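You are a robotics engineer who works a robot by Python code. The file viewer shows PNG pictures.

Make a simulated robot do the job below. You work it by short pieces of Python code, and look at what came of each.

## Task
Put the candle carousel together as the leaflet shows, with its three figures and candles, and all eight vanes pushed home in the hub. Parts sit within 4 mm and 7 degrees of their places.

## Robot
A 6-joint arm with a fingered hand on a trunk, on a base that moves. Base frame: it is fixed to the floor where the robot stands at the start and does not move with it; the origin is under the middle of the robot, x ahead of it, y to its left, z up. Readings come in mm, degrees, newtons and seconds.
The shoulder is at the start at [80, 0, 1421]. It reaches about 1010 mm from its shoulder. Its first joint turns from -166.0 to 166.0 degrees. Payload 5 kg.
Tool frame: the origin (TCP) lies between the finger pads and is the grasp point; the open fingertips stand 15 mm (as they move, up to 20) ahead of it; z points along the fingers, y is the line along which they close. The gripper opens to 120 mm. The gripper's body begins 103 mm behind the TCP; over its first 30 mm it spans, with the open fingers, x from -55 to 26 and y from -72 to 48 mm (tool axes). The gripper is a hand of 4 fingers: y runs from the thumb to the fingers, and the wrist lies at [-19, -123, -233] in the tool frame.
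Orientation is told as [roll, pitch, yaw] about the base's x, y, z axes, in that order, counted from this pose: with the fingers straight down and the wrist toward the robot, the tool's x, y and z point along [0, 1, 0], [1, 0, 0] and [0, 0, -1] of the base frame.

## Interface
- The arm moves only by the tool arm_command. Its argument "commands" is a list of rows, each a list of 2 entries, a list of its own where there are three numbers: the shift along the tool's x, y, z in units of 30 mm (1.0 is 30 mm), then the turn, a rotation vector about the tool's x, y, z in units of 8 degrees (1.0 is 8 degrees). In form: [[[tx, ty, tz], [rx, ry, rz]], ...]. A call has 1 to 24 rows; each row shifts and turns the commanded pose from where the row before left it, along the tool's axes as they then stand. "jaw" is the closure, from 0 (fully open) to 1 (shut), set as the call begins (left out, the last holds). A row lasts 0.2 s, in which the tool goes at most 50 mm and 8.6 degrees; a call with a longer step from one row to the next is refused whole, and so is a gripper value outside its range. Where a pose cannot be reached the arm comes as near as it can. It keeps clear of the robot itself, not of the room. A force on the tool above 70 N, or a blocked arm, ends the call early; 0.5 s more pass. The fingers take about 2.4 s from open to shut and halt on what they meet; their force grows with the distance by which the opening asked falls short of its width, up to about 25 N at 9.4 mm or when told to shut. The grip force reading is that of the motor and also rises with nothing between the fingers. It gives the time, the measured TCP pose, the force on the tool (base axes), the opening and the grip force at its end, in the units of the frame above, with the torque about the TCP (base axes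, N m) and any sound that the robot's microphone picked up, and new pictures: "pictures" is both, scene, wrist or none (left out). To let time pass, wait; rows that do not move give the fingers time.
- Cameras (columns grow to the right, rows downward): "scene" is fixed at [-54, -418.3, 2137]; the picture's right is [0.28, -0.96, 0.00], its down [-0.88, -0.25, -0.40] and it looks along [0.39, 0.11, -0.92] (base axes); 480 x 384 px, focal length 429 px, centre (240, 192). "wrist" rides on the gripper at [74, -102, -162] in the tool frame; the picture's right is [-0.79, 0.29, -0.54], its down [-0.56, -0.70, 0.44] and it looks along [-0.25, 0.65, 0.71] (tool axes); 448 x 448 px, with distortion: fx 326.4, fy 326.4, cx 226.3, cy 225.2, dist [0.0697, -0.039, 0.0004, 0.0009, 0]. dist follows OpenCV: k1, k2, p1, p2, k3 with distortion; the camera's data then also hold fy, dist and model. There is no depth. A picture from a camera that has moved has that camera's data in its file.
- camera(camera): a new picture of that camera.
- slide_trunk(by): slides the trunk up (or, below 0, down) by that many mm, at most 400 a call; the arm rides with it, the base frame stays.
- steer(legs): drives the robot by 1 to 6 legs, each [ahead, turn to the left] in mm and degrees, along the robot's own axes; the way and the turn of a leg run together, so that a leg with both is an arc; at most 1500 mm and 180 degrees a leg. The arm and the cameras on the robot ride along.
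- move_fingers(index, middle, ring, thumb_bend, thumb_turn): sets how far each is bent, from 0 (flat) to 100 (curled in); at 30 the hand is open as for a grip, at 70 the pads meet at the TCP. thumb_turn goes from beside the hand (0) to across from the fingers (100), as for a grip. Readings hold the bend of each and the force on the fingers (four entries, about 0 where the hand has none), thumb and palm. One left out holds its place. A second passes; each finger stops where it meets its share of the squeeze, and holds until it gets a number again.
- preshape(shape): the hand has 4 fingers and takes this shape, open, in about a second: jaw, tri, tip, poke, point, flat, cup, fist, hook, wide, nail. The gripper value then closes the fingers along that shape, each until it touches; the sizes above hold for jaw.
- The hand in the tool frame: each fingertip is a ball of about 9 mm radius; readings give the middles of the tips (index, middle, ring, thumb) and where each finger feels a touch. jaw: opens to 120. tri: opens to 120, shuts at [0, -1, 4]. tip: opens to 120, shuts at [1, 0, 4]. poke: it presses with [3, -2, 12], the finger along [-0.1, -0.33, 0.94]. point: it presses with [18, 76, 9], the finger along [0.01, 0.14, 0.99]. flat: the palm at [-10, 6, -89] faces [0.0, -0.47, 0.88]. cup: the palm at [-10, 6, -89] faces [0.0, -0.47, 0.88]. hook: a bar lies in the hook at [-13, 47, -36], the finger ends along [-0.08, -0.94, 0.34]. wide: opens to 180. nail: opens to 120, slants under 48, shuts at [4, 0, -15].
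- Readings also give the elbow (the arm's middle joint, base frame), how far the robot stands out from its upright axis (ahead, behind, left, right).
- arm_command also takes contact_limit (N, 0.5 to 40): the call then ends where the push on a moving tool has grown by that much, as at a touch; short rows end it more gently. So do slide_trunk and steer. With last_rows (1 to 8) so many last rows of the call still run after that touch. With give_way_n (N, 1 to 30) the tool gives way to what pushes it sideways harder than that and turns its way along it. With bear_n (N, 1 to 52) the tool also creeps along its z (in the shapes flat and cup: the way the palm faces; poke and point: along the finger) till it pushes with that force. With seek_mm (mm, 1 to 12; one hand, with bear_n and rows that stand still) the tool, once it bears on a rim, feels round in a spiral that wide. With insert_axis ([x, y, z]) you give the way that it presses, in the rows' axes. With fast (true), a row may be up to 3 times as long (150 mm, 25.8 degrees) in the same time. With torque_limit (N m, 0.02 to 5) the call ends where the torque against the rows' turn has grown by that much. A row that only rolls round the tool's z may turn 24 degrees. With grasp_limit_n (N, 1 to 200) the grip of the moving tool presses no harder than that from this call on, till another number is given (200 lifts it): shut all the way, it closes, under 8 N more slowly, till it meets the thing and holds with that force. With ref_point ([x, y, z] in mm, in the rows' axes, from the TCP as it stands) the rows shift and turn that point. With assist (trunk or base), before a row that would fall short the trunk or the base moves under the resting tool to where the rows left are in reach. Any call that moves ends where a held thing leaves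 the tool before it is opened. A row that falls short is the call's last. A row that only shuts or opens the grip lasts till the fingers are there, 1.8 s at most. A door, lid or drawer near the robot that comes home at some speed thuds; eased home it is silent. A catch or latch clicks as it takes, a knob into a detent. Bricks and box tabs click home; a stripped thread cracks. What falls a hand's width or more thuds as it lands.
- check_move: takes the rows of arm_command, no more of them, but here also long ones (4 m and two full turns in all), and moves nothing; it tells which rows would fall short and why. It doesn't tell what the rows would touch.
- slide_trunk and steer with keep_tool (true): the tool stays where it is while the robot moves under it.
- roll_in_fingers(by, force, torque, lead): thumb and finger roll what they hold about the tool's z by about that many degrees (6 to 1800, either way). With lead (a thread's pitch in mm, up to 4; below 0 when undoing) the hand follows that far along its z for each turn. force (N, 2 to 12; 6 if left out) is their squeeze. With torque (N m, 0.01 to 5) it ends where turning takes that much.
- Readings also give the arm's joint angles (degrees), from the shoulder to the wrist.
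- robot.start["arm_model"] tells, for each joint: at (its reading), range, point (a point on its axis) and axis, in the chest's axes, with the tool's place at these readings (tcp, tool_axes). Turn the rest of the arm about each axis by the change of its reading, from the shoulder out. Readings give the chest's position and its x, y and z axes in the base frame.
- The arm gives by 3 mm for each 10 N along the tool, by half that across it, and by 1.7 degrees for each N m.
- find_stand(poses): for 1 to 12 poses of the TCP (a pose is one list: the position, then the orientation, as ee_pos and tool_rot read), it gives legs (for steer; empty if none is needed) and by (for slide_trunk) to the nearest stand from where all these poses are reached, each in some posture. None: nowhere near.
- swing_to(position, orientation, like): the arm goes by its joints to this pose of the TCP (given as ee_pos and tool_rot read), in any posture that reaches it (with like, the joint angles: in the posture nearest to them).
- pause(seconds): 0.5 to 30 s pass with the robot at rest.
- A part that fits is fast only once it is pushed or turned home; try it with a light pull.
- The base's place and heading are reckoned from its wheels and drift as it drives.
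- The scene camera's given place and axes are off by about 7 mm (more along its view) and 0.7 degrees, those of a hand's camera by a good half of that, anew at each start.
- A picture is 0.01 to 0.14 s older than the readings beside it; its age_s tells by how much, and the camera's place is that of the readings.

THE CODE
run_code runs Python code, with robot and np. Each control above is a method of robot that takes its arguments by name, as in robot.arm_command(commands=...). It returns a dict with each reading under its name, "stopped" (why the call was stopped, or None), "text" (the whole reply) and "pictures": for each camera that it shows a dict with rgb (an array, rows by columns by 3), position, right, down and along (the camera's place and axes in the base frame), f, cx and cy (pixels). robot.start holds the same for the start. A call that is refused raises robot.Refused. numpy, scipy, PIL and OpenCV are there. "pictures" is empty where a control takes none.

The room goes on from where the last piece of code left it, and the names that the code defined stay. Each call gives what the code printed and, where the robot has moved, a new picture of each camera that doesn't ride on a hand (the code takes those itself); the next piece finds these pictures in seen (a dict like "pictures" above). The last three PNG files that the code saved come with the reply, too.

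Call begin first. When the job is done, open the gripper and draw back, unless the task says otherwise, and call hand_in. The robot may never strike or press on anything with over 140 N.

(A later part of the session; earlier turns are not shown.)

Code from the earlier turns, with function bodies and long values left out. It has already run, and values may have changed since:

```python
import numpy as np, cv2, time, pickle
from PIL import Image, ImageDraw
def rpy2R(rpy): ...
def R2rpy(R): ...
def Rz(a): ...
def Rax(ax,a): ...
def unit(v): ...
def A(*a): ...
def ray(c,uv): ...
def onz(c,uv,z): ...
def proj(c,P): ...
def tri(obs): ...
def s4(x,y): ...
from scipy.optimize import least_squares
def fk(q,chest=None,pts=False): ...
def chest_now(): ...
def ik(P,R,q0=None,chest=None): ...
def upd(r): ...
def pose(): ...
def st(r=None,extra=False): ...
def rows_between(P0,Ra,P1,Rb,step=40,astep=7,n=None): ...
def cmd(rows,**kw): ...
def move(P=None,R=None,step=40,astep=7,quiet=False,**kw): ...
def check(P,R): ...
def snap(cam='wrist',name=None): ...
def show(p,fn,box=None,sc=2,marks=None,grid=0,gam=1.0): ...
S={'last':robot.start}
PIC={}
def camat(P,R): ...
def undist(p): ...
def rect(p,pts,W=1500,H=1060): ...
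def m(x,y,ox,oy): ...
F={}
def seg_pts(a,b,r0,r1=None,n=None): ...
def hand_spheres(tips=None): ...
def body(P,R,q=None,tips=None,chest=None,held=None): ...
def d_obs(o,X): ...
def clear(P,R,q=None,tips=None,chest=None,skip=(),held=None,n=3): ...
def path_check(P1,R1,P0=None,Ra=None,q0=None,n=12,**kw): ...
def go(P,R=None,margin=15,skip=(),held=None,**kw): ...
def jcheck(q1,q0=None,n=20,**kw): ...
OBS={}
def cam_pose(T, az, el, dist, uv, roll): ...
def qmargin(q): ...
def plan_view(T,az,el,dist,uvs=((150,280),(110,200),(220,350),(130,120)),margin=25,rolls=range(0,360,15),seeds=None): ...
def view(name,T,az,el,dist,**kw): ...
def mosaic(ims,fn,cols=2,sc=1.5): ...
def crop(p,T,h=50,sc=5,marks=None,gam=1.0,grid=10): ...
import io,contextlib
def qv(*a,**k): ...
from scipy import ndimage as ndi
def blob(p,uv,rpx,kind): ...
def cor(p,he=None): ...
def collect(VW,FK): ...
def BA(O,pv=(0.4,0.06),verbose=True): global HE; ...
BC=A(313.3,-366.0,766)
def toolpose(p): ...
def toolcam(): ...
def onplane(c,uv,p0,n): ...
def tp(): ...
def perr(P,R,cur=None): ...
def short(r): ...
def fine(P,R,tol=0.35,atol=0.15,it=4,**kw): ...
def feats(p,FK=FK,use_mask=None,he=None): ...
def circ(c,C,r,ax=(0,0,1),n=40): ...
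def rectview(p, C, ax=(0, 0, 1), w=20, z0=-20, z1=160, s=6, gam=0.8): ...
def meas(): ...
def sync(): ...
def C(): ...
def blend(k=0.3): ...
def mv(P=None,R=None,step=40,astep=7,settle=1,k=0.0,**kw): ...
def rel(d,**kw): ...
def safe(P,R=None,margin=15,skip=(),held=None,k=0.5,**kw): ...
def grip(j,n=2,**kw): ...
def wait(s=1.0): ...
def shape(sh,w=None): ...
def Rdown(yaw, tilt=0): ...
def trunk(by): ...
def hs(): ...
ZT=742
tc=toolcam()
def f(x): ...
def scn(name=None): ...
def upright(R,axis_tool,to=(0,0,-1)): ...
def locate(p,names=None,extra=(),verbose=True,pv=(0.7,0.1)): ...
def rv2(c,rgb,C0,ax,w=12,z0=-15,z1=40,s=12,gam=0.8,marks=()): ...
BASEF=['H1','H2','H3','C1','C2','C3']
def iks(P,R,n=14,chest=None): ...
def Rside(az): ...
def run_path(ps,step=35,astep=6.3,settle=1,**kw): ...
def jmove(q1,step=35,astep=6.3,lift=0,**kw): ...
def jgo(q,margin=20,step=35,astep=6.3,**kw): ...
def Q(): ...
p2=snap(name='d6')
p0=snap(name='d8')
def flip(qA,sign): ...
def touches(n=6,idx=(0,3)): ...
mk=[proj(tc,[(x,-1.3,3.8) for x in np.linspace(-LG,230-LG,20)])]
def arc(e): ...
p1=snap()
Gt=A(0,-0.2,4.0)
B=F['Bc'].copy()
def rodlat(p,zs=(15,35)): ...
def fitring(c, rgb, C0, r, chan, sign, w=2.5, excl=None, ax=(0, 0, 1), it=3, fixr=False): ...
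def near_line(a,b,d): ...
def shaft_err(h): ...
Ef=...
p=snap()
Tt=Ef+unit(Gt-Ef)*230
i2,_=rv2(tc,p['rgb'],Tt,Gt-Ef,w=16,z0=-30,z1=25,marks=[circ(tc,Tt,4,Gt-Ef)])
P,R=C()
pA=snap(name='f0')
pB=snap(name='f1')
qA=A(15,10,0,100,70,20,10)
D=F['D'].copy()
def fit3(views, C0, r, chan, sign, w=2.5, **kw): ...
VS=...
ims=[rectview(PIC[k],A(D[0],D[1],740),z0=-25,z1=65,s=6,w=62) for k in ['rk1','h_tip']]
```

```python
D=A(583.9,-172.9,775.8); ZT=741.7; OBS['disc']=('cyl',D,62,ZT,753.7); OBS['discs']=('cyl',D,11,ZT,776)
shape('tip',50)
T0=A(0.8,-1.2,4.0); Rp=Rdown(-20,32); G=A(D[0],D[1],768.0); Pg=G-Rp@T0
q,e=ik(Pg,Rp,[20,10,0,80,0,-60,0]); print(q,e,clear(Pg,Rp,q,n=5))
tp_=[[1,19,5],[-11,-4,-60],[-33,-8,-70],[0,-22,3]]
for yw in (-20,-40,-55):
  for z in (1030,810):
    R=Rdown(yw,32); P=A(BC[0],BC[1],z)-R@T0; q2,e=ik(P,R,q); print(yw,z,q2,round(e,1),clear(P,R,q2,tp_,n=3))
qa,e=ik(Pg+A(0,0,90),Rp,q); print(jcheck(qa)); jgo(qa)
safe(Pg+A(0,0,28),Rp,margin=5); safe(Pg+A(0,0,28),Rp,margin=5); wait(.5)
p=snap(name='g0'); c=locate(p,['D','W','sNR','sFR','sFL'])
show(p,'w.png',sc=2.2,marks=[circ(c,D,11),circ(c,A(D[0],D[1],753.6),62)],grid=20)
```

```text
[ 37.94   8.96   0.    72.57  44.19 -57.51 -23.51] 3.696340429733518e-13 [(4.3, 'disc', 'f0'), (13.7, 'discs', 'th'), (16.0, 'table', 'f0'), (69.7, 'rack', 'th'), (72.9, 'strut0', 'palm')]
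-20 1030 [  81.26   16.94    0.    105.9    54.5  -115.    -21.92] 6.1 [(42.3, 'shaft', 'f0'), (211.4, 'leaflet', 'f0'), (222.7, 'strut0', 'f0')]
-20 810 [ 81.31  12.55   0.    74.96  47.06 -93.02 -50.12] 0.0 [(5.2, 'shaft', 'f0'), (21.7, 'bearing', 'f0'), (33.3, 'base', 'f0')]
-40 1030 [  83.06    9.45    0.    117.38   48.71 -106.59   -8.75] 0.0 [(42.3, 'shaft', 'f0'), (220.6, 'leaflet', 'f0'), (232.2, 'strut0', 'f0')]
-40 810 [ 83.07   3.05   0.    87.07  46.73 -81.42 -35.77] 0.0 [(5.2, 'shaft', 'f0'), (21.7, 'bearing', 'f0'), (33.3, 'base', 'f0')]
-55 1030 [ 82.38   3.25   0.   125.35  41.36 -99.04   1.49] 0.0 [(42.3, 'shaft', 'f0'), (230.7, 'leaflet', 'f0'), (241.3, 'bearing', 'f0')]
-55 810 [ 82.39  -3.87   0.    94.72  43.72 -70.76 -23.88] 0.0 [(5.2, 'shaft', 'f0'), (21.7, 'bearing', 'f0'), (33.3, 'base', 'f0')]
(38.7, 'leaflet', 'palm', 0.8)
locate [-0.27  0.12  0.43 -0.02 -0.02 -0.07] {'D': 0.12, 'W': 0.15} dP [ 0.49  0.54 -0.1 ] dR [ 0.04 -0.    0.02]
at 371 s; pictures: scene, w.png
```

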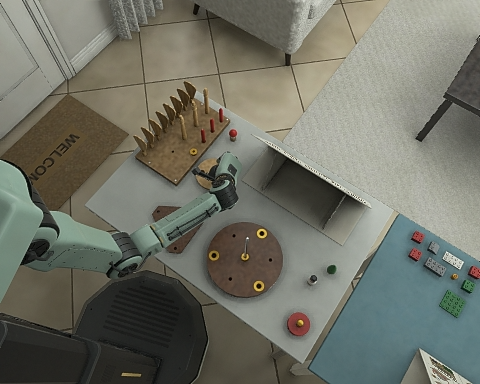

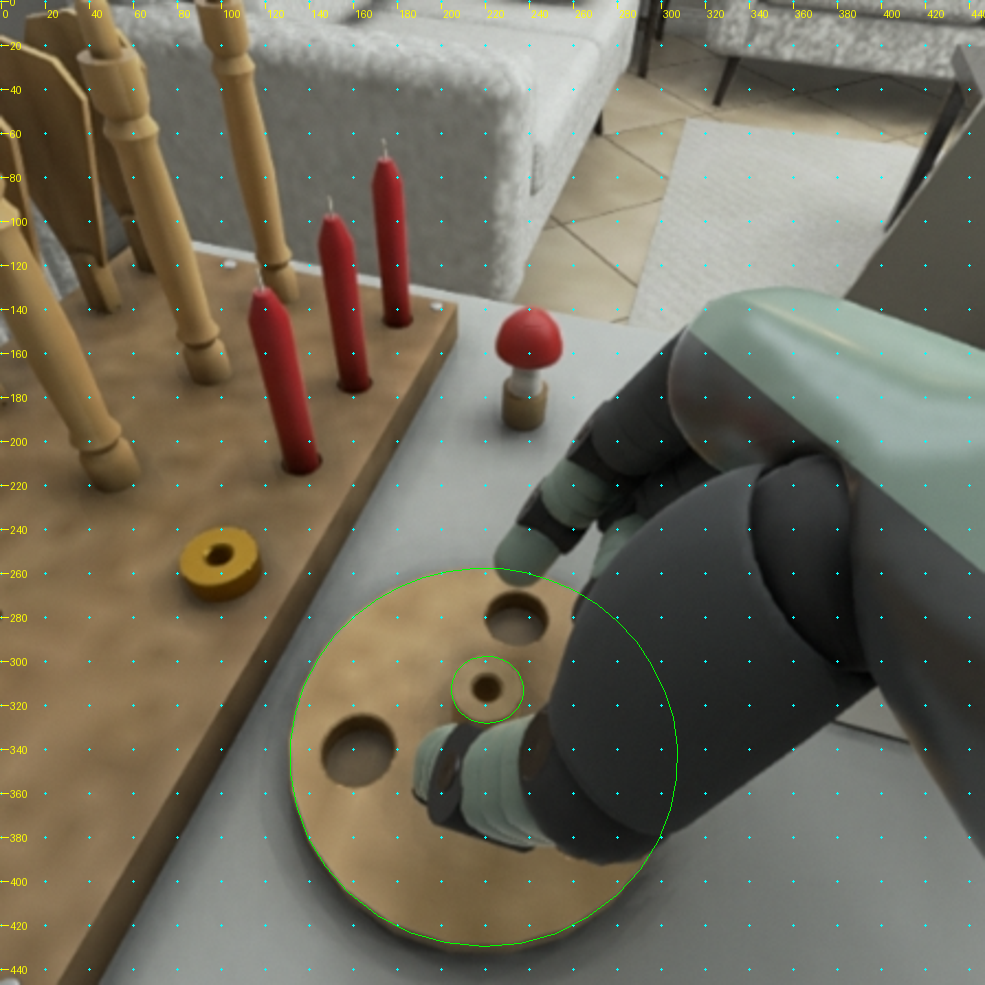

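```python
S['cmd']=(c['P'],c['R']); grip(0.66); wait(.3)
r=mv(Pg,Rp,step=8,contact_limit=3); wait(.5)
p0=snap(name='g1'); c=locate(p0,['D','W']); print(c['R'].T@(G-c['P']))
r=grip(1.0,n=3,grasp_limit_n=12); wait(1.0); T=touches(4); p1=snap(name='g2')
rel((0,0,8),step=2); T=touches(4); p2=snap(name='g3')
up=Rp.T@A(0,0,1); Dt=c['R'].T@(D-c['P']); mk=[circ(tc,Dt,11,up),circ(tc,Dt-up*22.2,62,up)]
mosaic([show(x,None,box=(120,230,340,440),sc=3.2,marks=mk,grid=20) for x in (p1,p2)],'w.png',sc=1)
```

```text
Traceback (most recent call last):
  File "code67", line 2, in <module>
    S['cmd']=(c['P'],c['R']); grip(0.66); wait(.3)
                                          ~~~~^^^^
Refused: 0.3 is not a number from 0.5 to 30
at 373 s; pictures: scene
```

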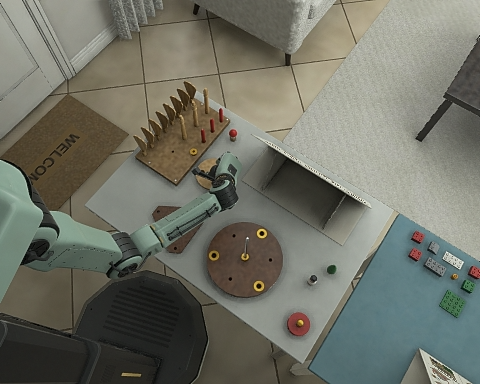

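```python
r=mv(Pg,Rp,step=8,contact_limit=3); wait(.5)
p0=snap(name='g1'); c=locate(p0,['D','W']); print(c['R'].T@(G-c['P']))
r=grip(1.0,n=3,grasp_limit_n=12); wait(1.0); T=touches(4); p1=snap(name='g2')
rel((0,0,8),step=2); T=touches(4); p2=snap(name='g3')
up=Rp.T@A(0,0,1); Dt=c['R'].T@(D-c['P']); mk=[circ(tc,Dt,11,up),circ(tc,Dt-up*22.2,62,up)]
mosaic([show(x,None,box=(120,230,340,440),sc=3.2,marks=mk,grid=20) for x in (p1,p2)],'w.png',sc=1)
```

```text
locate [-0.45  1.48  0.22 -0.08 -0.03 -0.07] {'D': 0.07, 'W': 0.13} dP [ 0.26 -0.71  0.8 ] dR [ 0.   -0.06  0.05]
[ 0.86 -1.69  4.99]
touch [[2.1, 11.1, 5.1], [1.9, -11.0, 4.8]] tips [[1.5, 17.6, 4.6], [-0.3, -17.9, 3.0]] w 16.3 fF [10.4, 0.1, 0.0, 0.0, 9.8, 0.0] Fm [ 0.06 -0.13  0.09]
touch [[1.8, 10.9, 4.7], [2.2, -11.2, 5.1]] tips [[1.5, 17.6, 4.6], [-0.3, -17.9, 3.0]] w 16.3 fF [10.4, 0.0, 0.0, 0.1, 9.9, 0.1] Fm [ 0.14  0.1  -1.04]
at 383 s; pictures: scene, w.png
```

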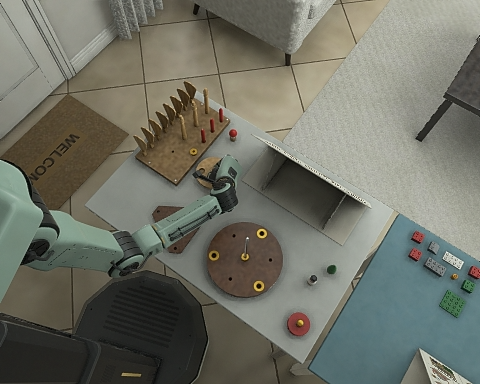

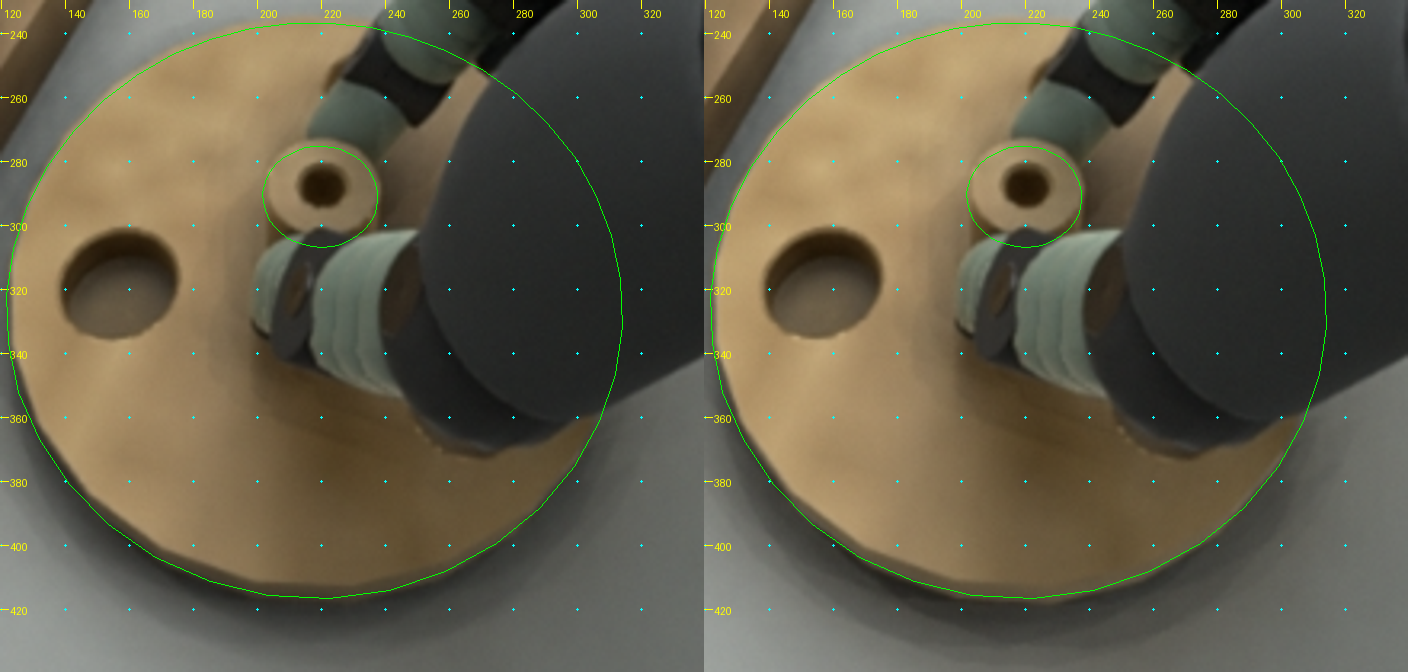

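```python
Ht,r_,n_=fitring(tc,p2['rgb'],Dt+A(0,2,0),4.4,(1,0,0),1,w=2.5,ax=up); print(Ht,r_,n_)
def disc_held(Ht,up):
    e1=unit(np.cross(up,[0,1,0])); e2=np.cross(up,e1); t=np.linspace(0,2*np.pi,24)[:,None]
    return np.vstack([np.hstack([Ht-up*28+rr*(np.cos(t)*e1+np.sin(t)*e2),6+0*t]) for rr in (56,45,33,21,9)])
held=disc_held(Ht,up); del OBS['disc'],OBS['discs']
safe(C()[0]+A(0,0,50),held=held,margin=5,step=12)
R=Rdown(-45,32)
safe(A(450,-230,900),R,held=held,step=20,astep=3)
ST=A(BC[0],BC[1],980); xh=unit(R@A(1,0,0)*A(1,1,0)); yh=R@A(0,1,0)
safe(A(430,-300,1040),R,held=held,step=20)
Pv=ST+A(0,0,34+12)-R@Ht-xh*85
safe(Pv,R,held=held,step=15,margin=5); wait(1); touches(2)
p=snap(name='g4'); c=locate(p,BASEF); st(None,True)
show(p,'w.png',sc=2.4,marks=[circ(c,ST,4),circ(c,B,12),circ(tc,Ht,4.4,up),circ(tc,Ht-up*22.2,62,up)],grid=20)
```

```text
[ 5.14  0.04 -1.54] 4.385308574394746 53
touch [[1.8, 9.7, 4.7], [1.8, -10.8, 4.2]] tips [[2.8, 17.0, 5.5], [0.6, -18.1, 3.3]] w 16.5 fF [10.1, 0.0, 0.1, 0.0, 9.6, 0.1] Fm [ 0.15 -0.14 -0.74]
locate [-0.81  0.3   0.12 -0.04 -0.09  0.03] {'H1': 0.07, 'C3': 9.82} dP [-0.45  0.34  0.33] dR [0.06 0.28 0.18]
t 394.0 pos [249.7, -427.9, 1022.7] rot [31.7, 0.4, -45.0] F [0.9, -0.8, -0.7] M [0.02, 0.0, 0.01] w 16.5 ff 12.5 stop: None
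   q [91.8, 14.0, 0.0, 109.5, 49.1, -107.0, -13.8] elbow [76.3, -136.2, 1059.3] tips [[2.8, 17.0, 5.5], [-11.6, -3.0, -70.0], [-32.9, -6.1, -77.0], [0.6, -18.1, 3.3]] fF [10.1, 0.0, 0.1, 0.0, 9.6, 0.1] bend [64.0, 100.0, 100.0, 65.0, 100.0]
    mean force : [-0.02, 0.04, -0.72]
    touch : [[2.1, 9.8, 5.0], None, None, [2.1, -11.0, 4.2]]
at 394 s; pictures: scene, w.png
```

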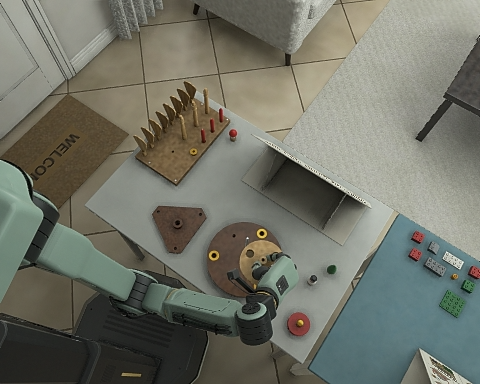

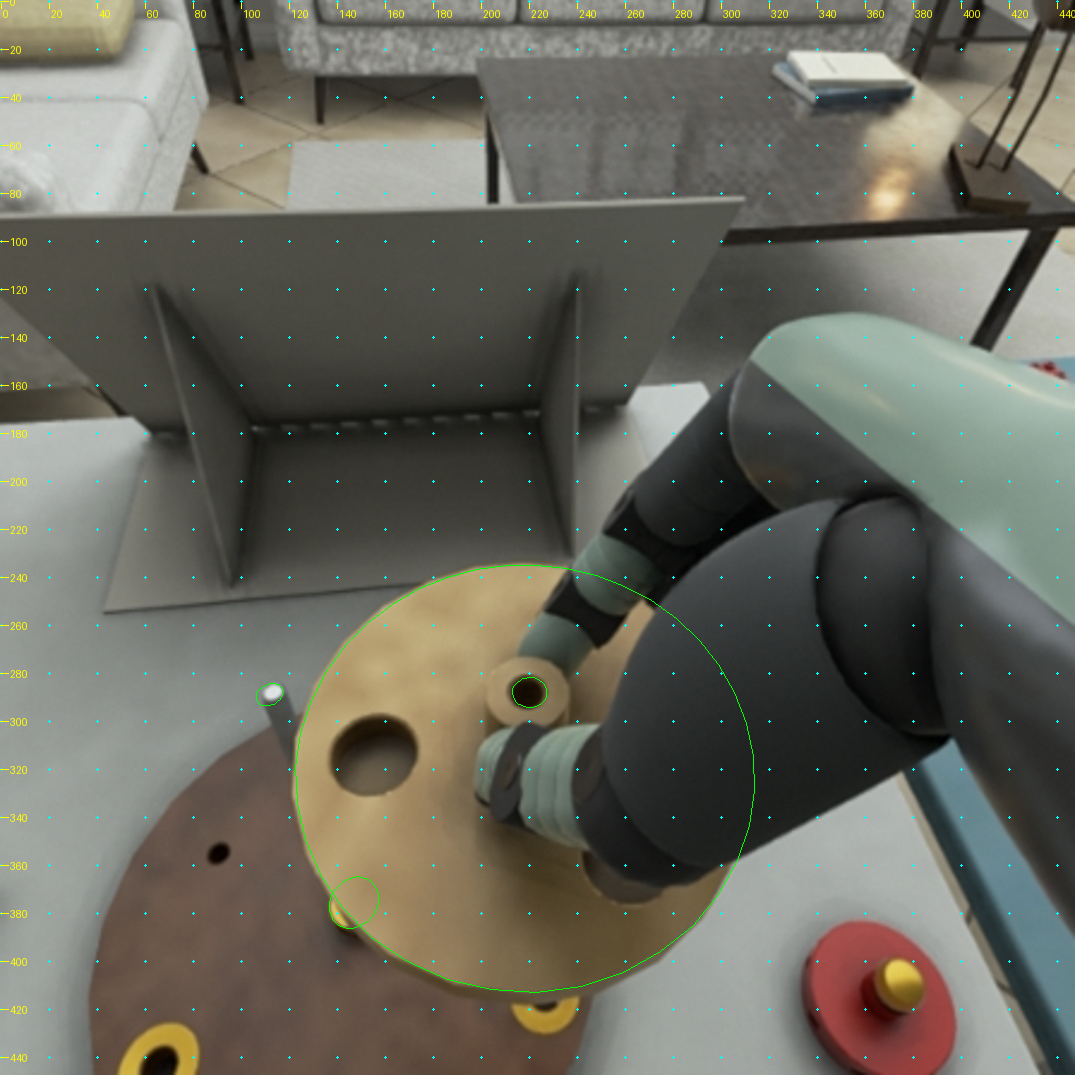

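```python
lib11 = r'''
def edgepts(c,rgb,C0,r,ax,chan,sign,w,excl=None,step=5.,thr=.3):
    ax=unit(ax); e1=unit(np.cross([0.01,1,0.02],ax)); e2=np.cross(ax,e1)
    img=cv2.GaussianBlur((rgb.astype(np.float32)@np.array(chan,np.float32)),(0,0),.6)
    t=np.radians(np.arange(0,360,step)); D=np.cos(t)[:,None]*e1+np.sin(t)[:,None]*e2; rr=np.arange(r-w,r+w,.05)
    uv=proj(c,(C0+D[:,None,:]*rr[None,:,None]).reshape(-1,3)).reshape(len(t),len(rr),2)
    pr=ndi.map_coordinates(img,[uv[...,1],uv[...,0]],order=3,mode='nearest'); g=np.gradient(ndi.gaussian_filter1d(pr,4,axis=1),axis=1); g=sign*g if sign else abs(g); i=g.argmax(1); s=g.max(1)
    ok=(i>2)&(i<len(rr)-3)&(s>np.percentile(s,70)*thr)&(uv.min((1,2))>1)&(uv.max((1,2))<446)
    px=uv[np.arange(len(t)),i]
    if excl is not None: ok&=~excl(px)
    return px[ok]
def rays(c,px):
    K=np.array([[c['f'],0,c['cx']],[0,c['fy'],c['cy']],[0,0,1]]); xy=cv2.undistortPoints(np.array(px,float).reshape(-1,1,2),K,np.array(c['dist'])).reshape(-1,2)
    return c['along']+xy[:,:1]*c['right']+xy[:,1:]*c['down']
HANDPOLY=np.array([(448,150),(350,125),(305,140),(300,160),(262,200),(208,262),(208,275),(238,282),(243,296),(200,296),(195,320),(205,345),(245,362),(280,376),(310,365),(395,312),(448,405)])
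def inhand(px): return np.array([cv2.pointPolygonTest(HANDPOLY.astype(np.float32),(float(u),float(v)),False)>=0 for u,v in px])
def fitmodel(c,rgb,O,ax,circles,excl=inhand,sp=(1,1,1),sa=3,it=2):
    O0=np.array(O,float); a0=unit(ax); O=O0.copy(); a=a0.copy(); e1=unit(np.cross([0.01,1,0.02],a0)); e2=np.cross(a0,e1); x=np.zeros(5)
    for k in range(it):
        E=[edgepts(c,rgb,O+a*h,r,a,ch,sg,w if k==0 else max(1.2,w*.6),excl) for h,r,ch,sg,w in circles]; Ds=[rays(c,e) for e in E]
        def f(x):
            O=O0+x[:3]; a=unit(a0+np.radians(x[3])*e1+np.radians(x[4])*e2); out=[]
            for (h,r,*_),D in zip(circles,Ds):
                Cc=O+a*h; X=c['position']+D*(((Cc-c['position'])@a)/(D@a))[:,None]; out.append((np.linalg.norm(X-Cc,axis=1)-r)/.5)
            return np.r_[np.concatenate(out),x[:3]/np.array(sp),x[3:]/sa]
        s=least_squares(f,x,loss='soft_l1',f_scale=.6); x=s.x; O=O0+x[:3]; a=unit(a0+np.radians(x[3])*e1+np.radians(x[4])*e2)
    return O,a,E,np.median(np.abs(s.fun[:-5]))*.5
'''
open('lib11.py','w').write(lib11); exec(lib11)
DC=[(0,4.4,(1,0,0),1,2.5),(-22.2,62.1,(1,0,-1),-1,4)]
for k in ['g2','g3','g4']:
    O,a,E,e=fitmodel(tc,PIC[k]['rgb'],Ht,up,DC); print(k,O,a-up,np.degrees(a-up),[len(x) for x in E],e,'bottom',O-34*a)
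c=locate(p,['H1','C2']); 
cA=locate(PIC['f0'],['H2'],extra=[]); cB=locate(PIC['f1'],['H2'])
mosaic([crop(cA,ST,h=14,sc=16,grid=5),crop(cB,ST,h=14,sc=16,grid=5),crop(c,ST,h=14,sc=16,grid=5,marks=[circ(c,ST,4)])],'t.png',cols=3,sc=1)
show(p,'w.png',box=(110,220,330,430),sc=4,marks=[x for e in E for x in e]+[circ(tc,O-22.2*a,62.1,a)])
```

```text
g2 [ 5.5  -0.06 -2.  ] [ 0.01 -0.    0.  ] [ 0.42 -0.03  0.27] [72, 48] 0.25671620458898836 bottom [-12.77  -0.04  26.67]
g3 [ 5.56 -0.35 -2.44] [0.01 0.   0.  ] [0.43 0.27 0.27] [72, 48] 0.27298459487378635 bottom [-12.71  -0.51  26.23]
g4 [ 6.14 -0.6  -1.86] [ 0.01 -0.01  0.  ] [ 0.41 -0.43  0.26] [72, 47] 0.3546004229419992 bottom [-12.12  -0.34  26.82]
locate [-0.48  0.16 -0.25 -0.04 -0.1   0.02] {'H1': 0.05} dP [-0.71  0.15  0.71] dR [0.06 0.28 0.19]
locate [ 0.33 -1.02  0.31  0.16  0.03 -0.04] {'H2': 0.06} dP [ 54.99  90.73 -91.2 ] dR [ -18.35  -67.78 -107.94]
locate [-0.19 -0.65  0.39  0.14 -0.04 -0.  ] {'H2': 0.05} dP [ 49.17 110.74 -60.77] dR [ -18.33  -67.71 -107.81]
at 394 s; pictures: t.png, w.png
```

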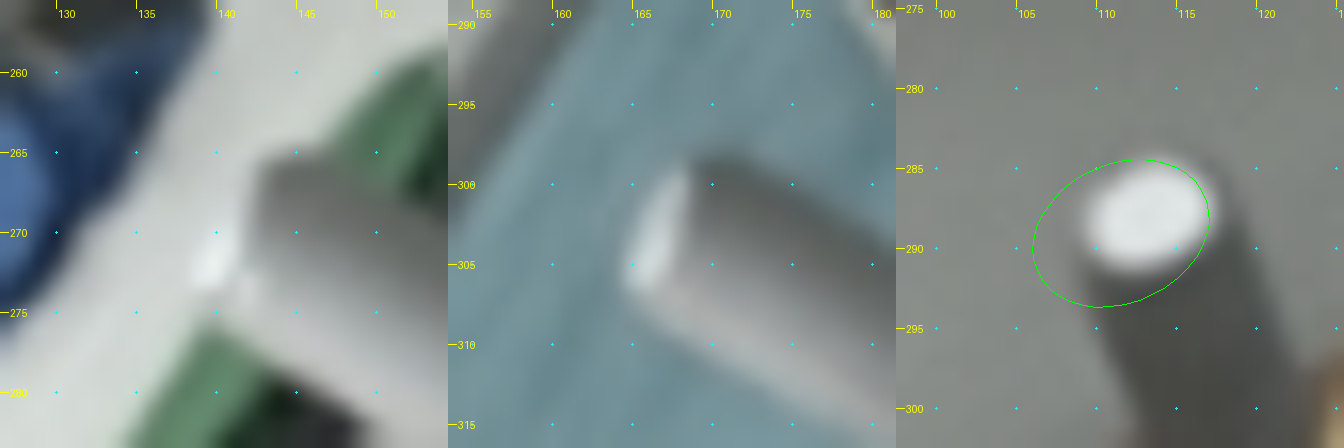

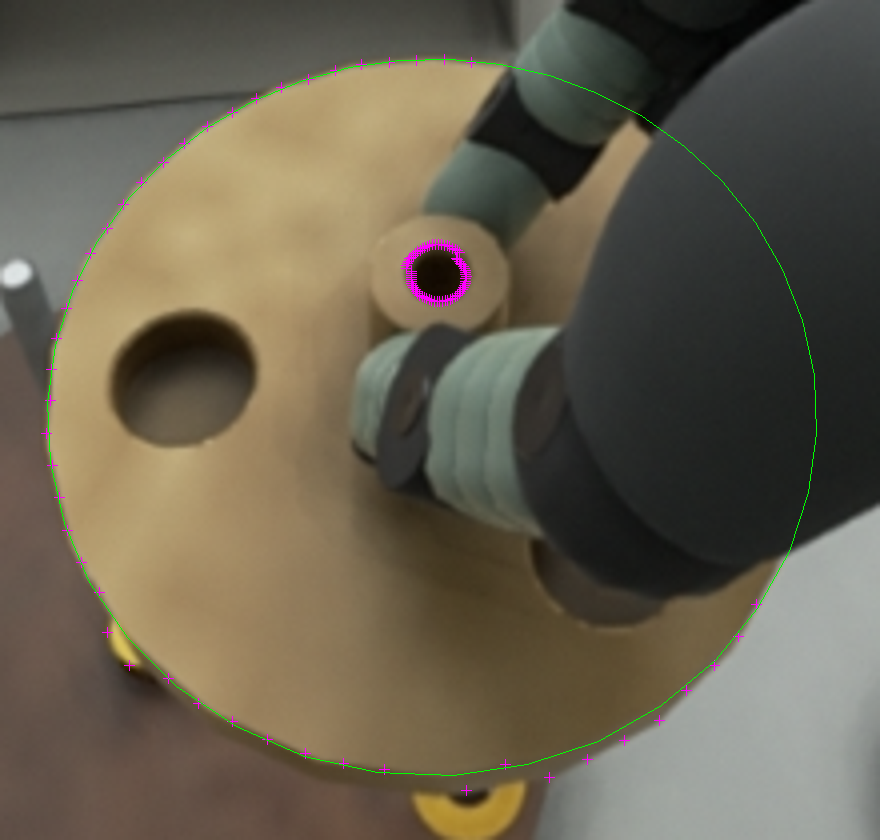

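```python
STm,e=tri([(cA,(141,270.3)),(cB,(166.6,302.9)),(c,(113.2,287.9))]); print(STm,e)
Bt=A(-12.25,-0.3,27.45); S['cmd']=(c['P'],c['R'])
ST=A(*onz(c,(113.2,287.9),979.6)); print(ST)
mv(ST+A(0,0,4)-R@Bt-xh*80,R,step=4); wait(1)
p=snap(name='g5'); c=locate(p,['H1','C2']); b=blob(p,proj(c,ST),4,'white'); ST2=onz(c,b,979.6); print(b,ST2)
O,a,E,e=fitmodel(tc,p['rgb'],Ht,up,DC); print(O,np.degrees(a-up),O-34*a)
show(p,'w.png',box=(90,220,330,430),sc=3,marks=[b])
```

```text
[ 313.19 -367.29  980.3 ] [array([-0.6,  0.1]), array([0.2, 0.1]), array([0.1, 0.4])]
[ 314.   -367.32  979.6 ]
locate [-0.3  -0.17 -0.05  0.02 -0.05  0.03] {'H1': 0.03} dP [ 1.25 -0.15 -1.39] dR [-0.22 -0.05 -0.29]
[113.51 288.2 ] [ 313.59 -367.09  979.6 ]
[ 6.12 -0.52 -1.68] [ 0.47 -0.51  0.3 ] [-12.17  -0.22  26.98]
at 396 s; pictures: scene, w.png
```

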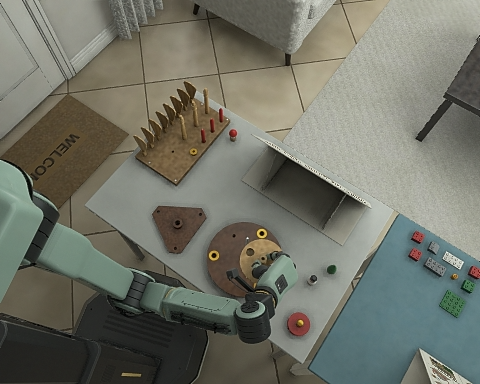

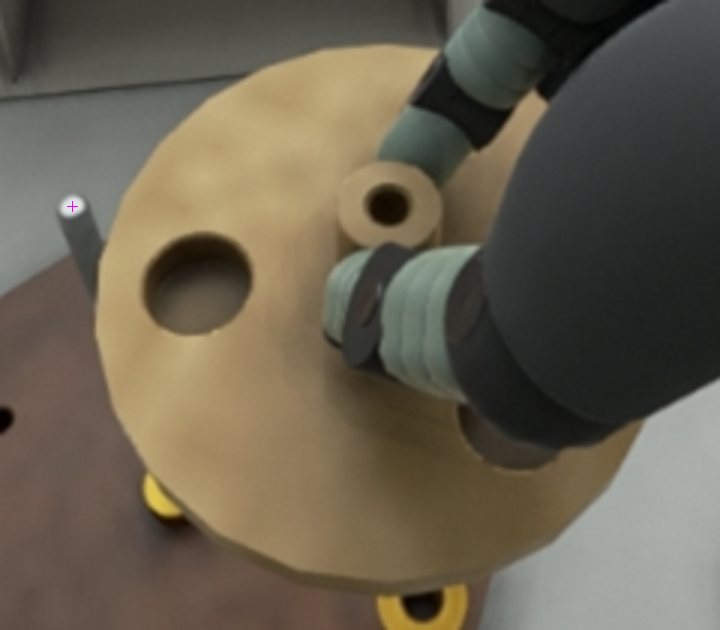

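```python
def est(names,extra=()):
    p=snap(); 
    with contextlib.redirect_stdout(io.StringIO()) as f: c=locate(p,names,extra)
    c['info']=f.getvalue().split('{')[1].split('}')[0]; return c
def servo(W,Pt,names,tol=.4,it=5,zgain=0.0,verbose=True):
    for i in range(it):
        c=est(names); e=np.array(W)-(c['P']+c['R']@Pt); P2,R2=pose(); e2=np.array(W)-(P2+R2@Pt)
        if verbose: print('  servo',e,'ee',e2,c['info'])
        e=.8*e+.2*e2
        if np.linalg.norm(e[:2])<tol: break
        rel(e*A(.8,.8,zgain),step=3,settle=2)
    return c,e
ST=A(313.5,-367.2,980); S['cmd']=(c['P'],c['R'])
mv(ST+A(0,0,5)-R@Bt,R,step=8); wait(.5)
c,e=servo(ST+A(0,0,5),Bt,BASEF)
show(c,'w.png',sc=2)
r=rel((0,0,-18),step=1.5,contact_limit=2); touches(2); P,Rm=meas(); print('bottom rel. shaft top',P+Rm@Bt-ST)
```

```text
servo [ 0.54 -0.1  -1.91] ee [ 0.67  0.58 -1.47] 
  servo [ 0.    0.3  -2.55] ee [ 0.87  0.38 -2.57] 
touch [[2.4, 10.2, 4.8], [1.6, -11.0, 4.9]] tips [[2.8, 17.0, 5.5], [0.6, -18.1, 3.3]] w 16.5 fF [10.1, 0.0, 0.0, 0.0, 9.7, 0.0] Fm [ 0.36 -0.23 -1.3 ]
bottom rel. shaft top [  0.12   0.44 -10.57]
at 403 s; pictures: scene, w.png
```

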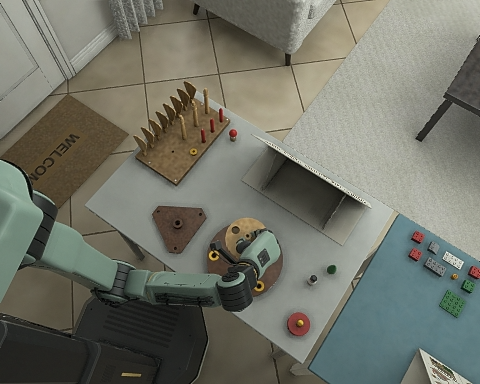

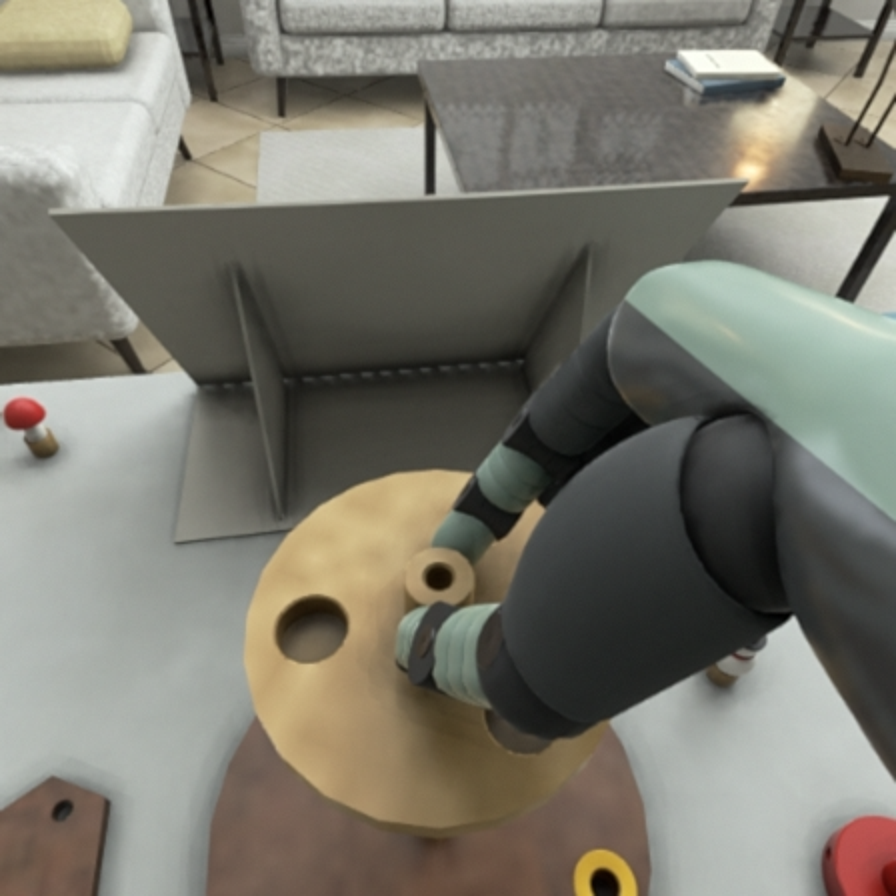

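```python
def axis_at(z): return A(*(B[:2]+(ST[:2]-B[:2])*(z-782)/198),z)
ims=[]
for z in (935,880,830,792):
    P,Rm=meas(); e=axis_at((P+Rm@Bt)[2])-(P+Rm@Bt); d=axis_at(z)-axis_at((P+Rm@Bt)[2])+e*A(.5,.5,0)
    r=rel(d,step=4,contact_limit=3); r2=wait(1); P,Rm=meas(); print(z,P+Rm@Bt,r2['mean force'],r2['finger forces'],r2['joint angles']); ims.append(snap())
    if r.get('bad'): break
mosaic(ims,'w.png',sc=1.3)
```

```text
935 [ 313.77 -366.76  935.25] [-0.14, -0.04, -0.93] [9.9, 0.0, 0.0, 0.1, 9.6, 0.0] [83.4, 3.2, 0.0, 112.5, 45.5, -96.0, -13.7]
880 [ 314.42 -367.77  879.5 ] [0.22, 0.2, -1.18] [10.0, 0.1, 0.0, 0.0, 9.7, 0.1] [83.5, 1.2, 0.0, 105.2, 45.2, -89.5, -20.4]
830 [ 313.06 -366.42  831.78] [-0.01, 0.27, -1.2] [10.3, 0.0, 0.0, 0.2, 9.7, 0.0] [83.6, 0.4, 0.0, 98.0, 45.5, -83.9, -26.2]
792 [ 313.86 -365.63  791.15] [-0.04, -0.15, -0.9] [10.2, 0.1, 0.0, 0.0, 9.8, 0.0] [83.5, 0.5, 0.0, 91.2, 46.2, -79.1, -31.0]
at 418 s; pictures: scene, w.png
```

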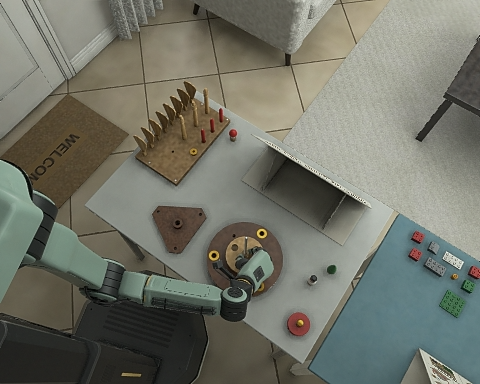

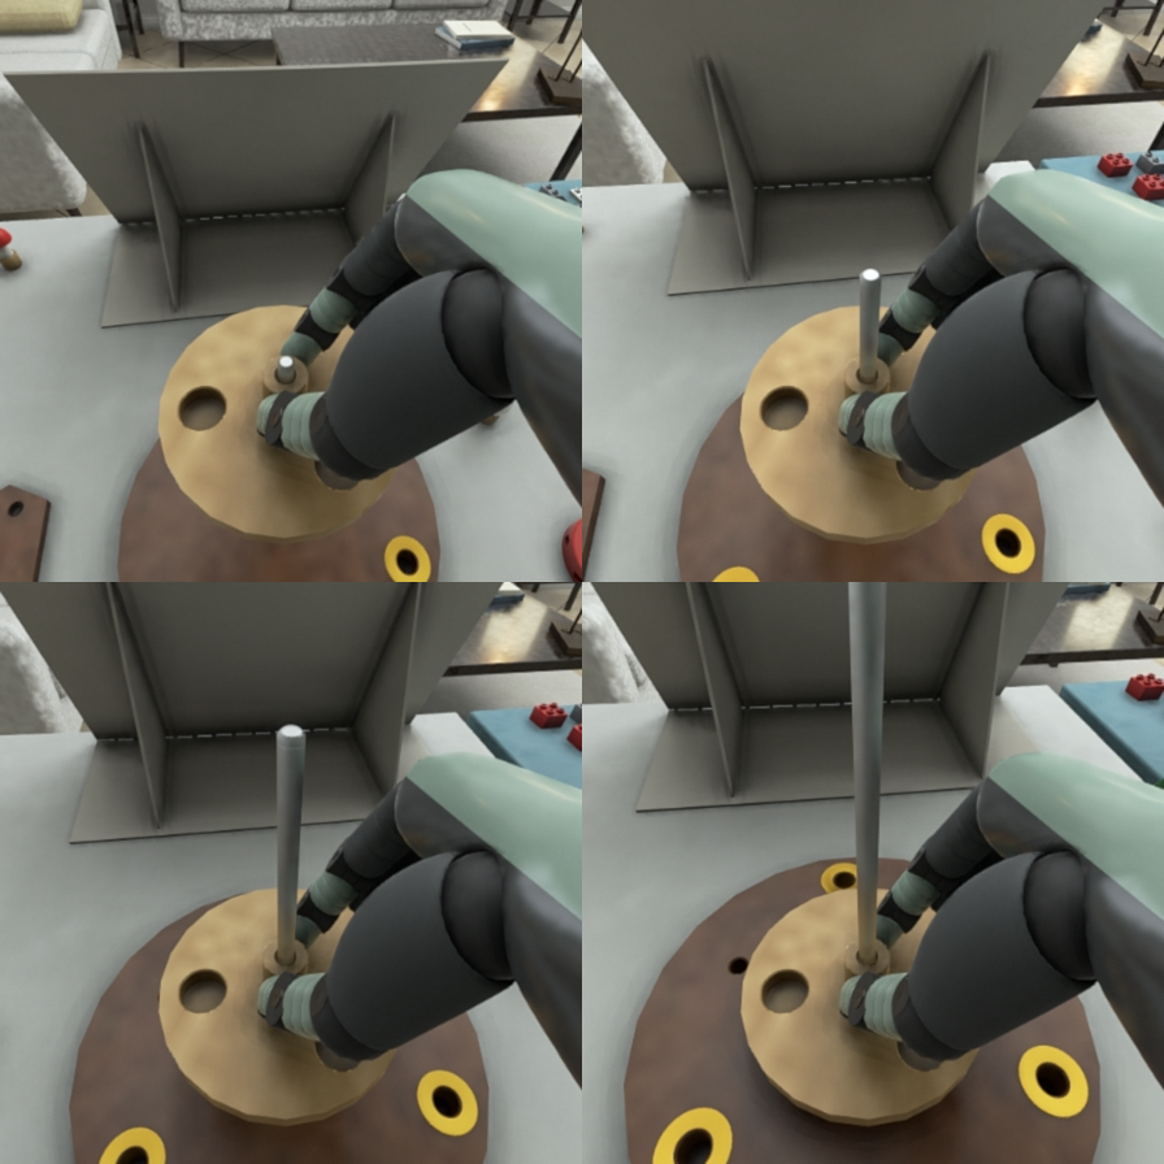

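```python
c=est(BASEF); print(c['info'])
O,a,E,e=fitmodel(tc,c['rgb'],Ht,up,[DC[1]],sp=(.3,.3,.3)); Ow=c['P']+c['R']@Ht; print(Ow)
zt=Ow[2]-22.2
g=onz(c,(155,314),zt); Pk,rk,n=fitring(c,c['rgb'],g,10.5,(1,0,0),1,w=3); d=Pk-B; print(Pk,rk,n,np.hypot(*d[:2]),np.degrees(np.arctan2(d[1],d[0])))
for k in ['C1','C2','C3','H1','H2','H3']: d=F[k]-BC; print(k,np.hypot(*d[:2]),np.degrees(np.arctan2(d[1],d[0])))
Image.fromarray(rect(PIC['l2'],[(112,201),(205,207),(243,283),(160,302)],W=10,H=10))
mosaic([Image.fromarray(PIC['l2']['rgb']).crop((90,140,250,370)).rotate(117,Image.BICUBIC,expand=True).resize((1100,1000),Image.BICUBIC)],'w.png',cols=1,sc=1)
```

```text
'H1': 0.1, 'C3': 0.09
[ 313.86 -366.55  823.78]
[ 328.01 -327.4   801.58] 11.692029067340501 72 41.52569028471636 69.31354787009502
C1 101.83464432126813 -18.59730587839488
C2 102.26535499376669 101.59455134313956
C3 102.1385720644436 -138.5817831498191
H1 83.68006312562133 41.303668611863
H2 84.28297636612717 -78.48521246046317
H3 83.43738024424162 161.6082799310652
at 418 s; pictures: w.png
```

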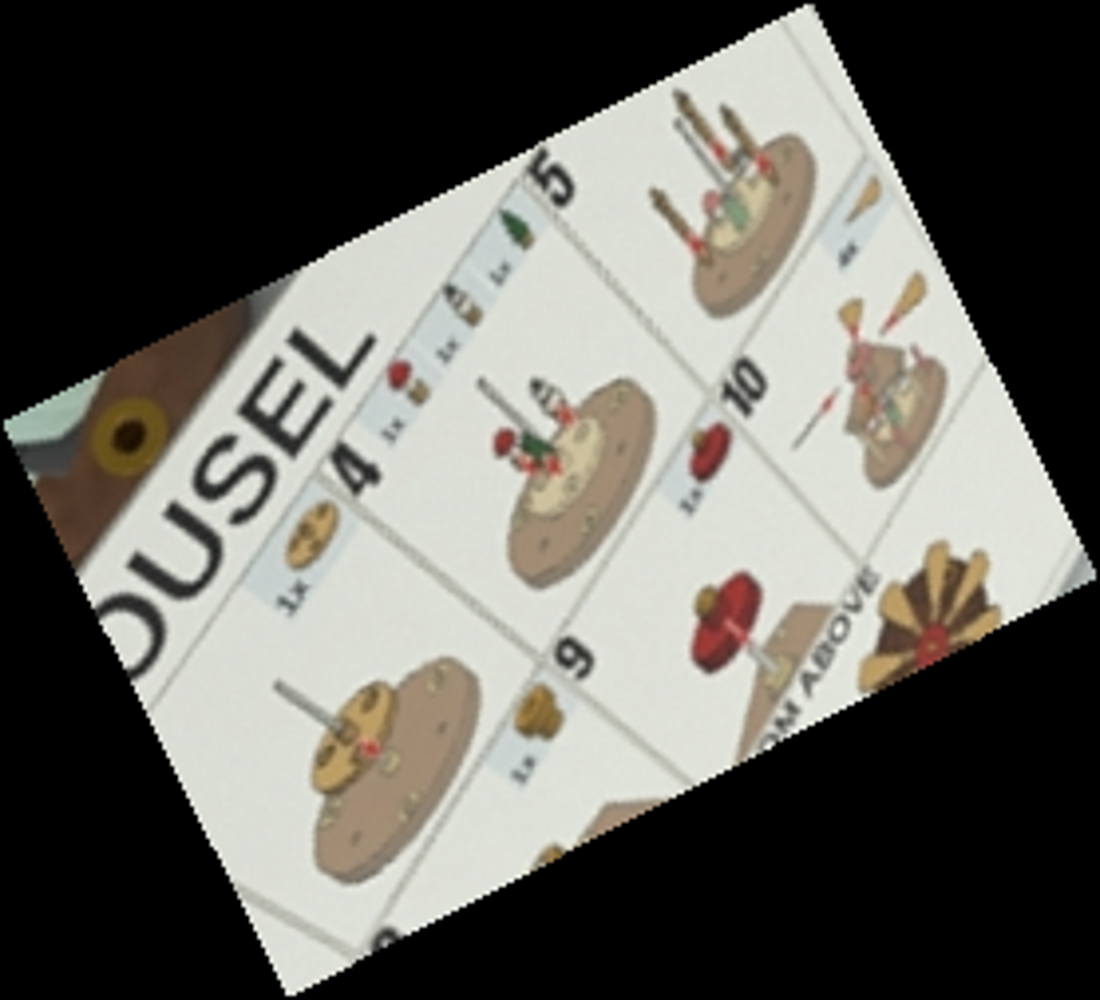

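```python
P,R=C(); W=P+R@Ht
print(ik(W-Rz(32.3)@R@Ht,Rz(32.3)@R))
run_path([(W-Rz(a)@R@Ht,Rz(a)@R) for a in np.linspace(0,32.3,60)],astep=2,contact_limit=5); r=wait(1); hs()
r=rel((0,0,-13),step=1.5,contact_limit=3.5); touches(2); P,Rm=meas(); print('bottom',P+Rm@Bt)
c=est(BASEF); print(c['info'],c['P']+c['R']@Bt); show(c,'w.png',sc=2)
```

```text
(array([ 80.35,  16.01,   0.  ,  70.92,  46.32, -97.23, -54.91]), np.float64(2.2001762445838113e-13))
w 15.1 ff 12.4 tips [0.9, 17.0, 5.2] [-11.6, -3.0, -70.0] [0.6, -18.1, 3.3] fF [10.6, 0.1, 0.1, 0.1, 9.1, 0.0] F [0.7, -1.2, -1.4] M [-0.01, -0.04, -0.03] [('mean force', [1.21, -0.8, -0.87]), ('touch', [[2.1, 11.2, 4.5], None, None, [2.2, -9.8, 4.3]])]
t 424.8 pos [312.1, -371.3, 813.8] rot [32.0, -0.1, -12.9] F [0.1, -1.8, 0.1] M [0.0, -0.07, 0.01] w 15.1 ff 11.9 stop: stopped in row 8: the force on the tool changed by as much as was asked; the commanded pose now lies on the row's line, as far along as the tool got
    touch : [[2.1, 11.4, 4.5], None, None, [2.5, -9.8, 5.2]]
    stopped in row 8 : the force on the tool changed by as much as was asked; the commanded pose now lies on the row's line, as far along as the tool got
touch [[1.8, 11.4, 4.8], [3.0, -10.8, 4.9]] tips [[2.2, 17.5, 5.3], [1.4, -18.4, 3.8]] w 15.3 fF [11.9, 0.1, 0.0, 0.0, 10.5, 0.0] Fm [ 0.68 -0.9   0.79]
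bottom [ 312.85 -367.22  783.94]
'H1': 2.59, 'C2': 2.24 [ 312.9  -367.32  784.07]
at 426 s; pictures: scene, w.png
```

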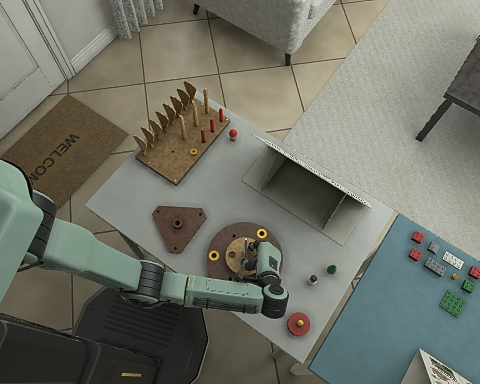

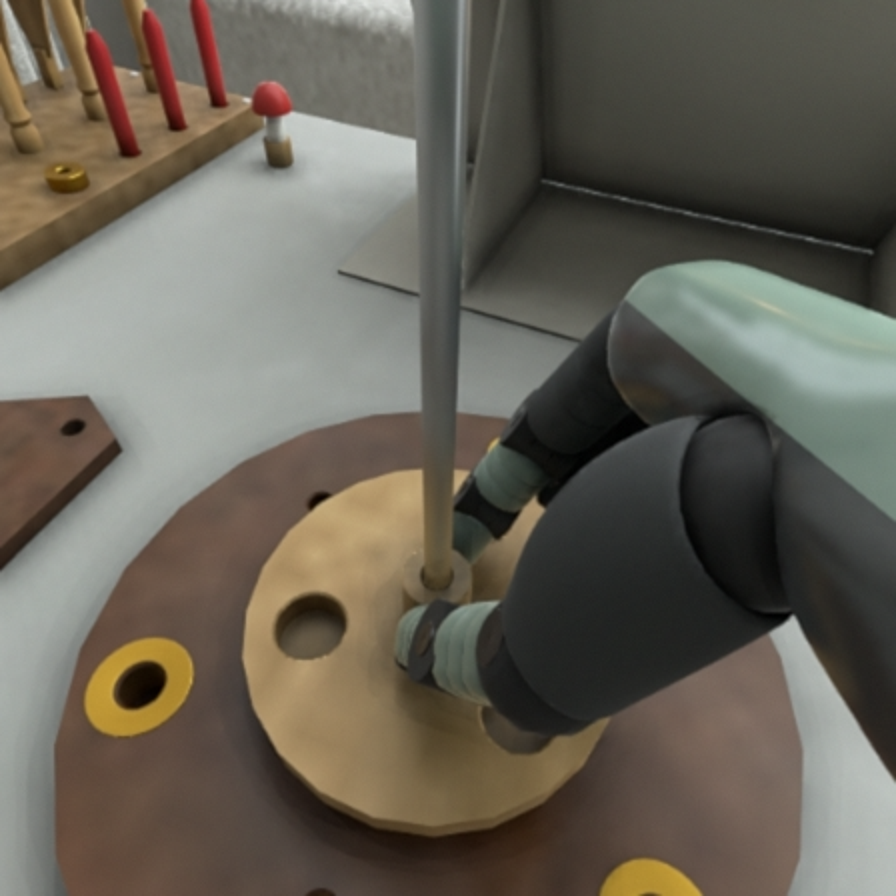

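```python
grip(0.78,n=3); wait(.5); grip(0.62); wait(.5)
P,R=C(); mv(P-R@A(0,0,30),step=6); 
OBS['disc']=('cyl',BC,62,782,795); OBS['discs']=('cyl',BC,11,782,817)
safe(P-R@A(0,0,70)+A(0,0,20),margin=8); wait(1)
c=est(BASEF); PIC['i0']=c; print(c['info'])
show(c,'w.png',sc=2.2,marks=[circ(c,A(*B[:2],794.3),62),circ(c,A(*B[:2],816.3),11)]+[circ(c,F[k],15) for k in ('C1','C2','C3')],grid=20)
```

```text
'H1': 1.7, 'C1': 2.36, 'C2': 0.22
at 433 s; pictures: scene, w.png
```

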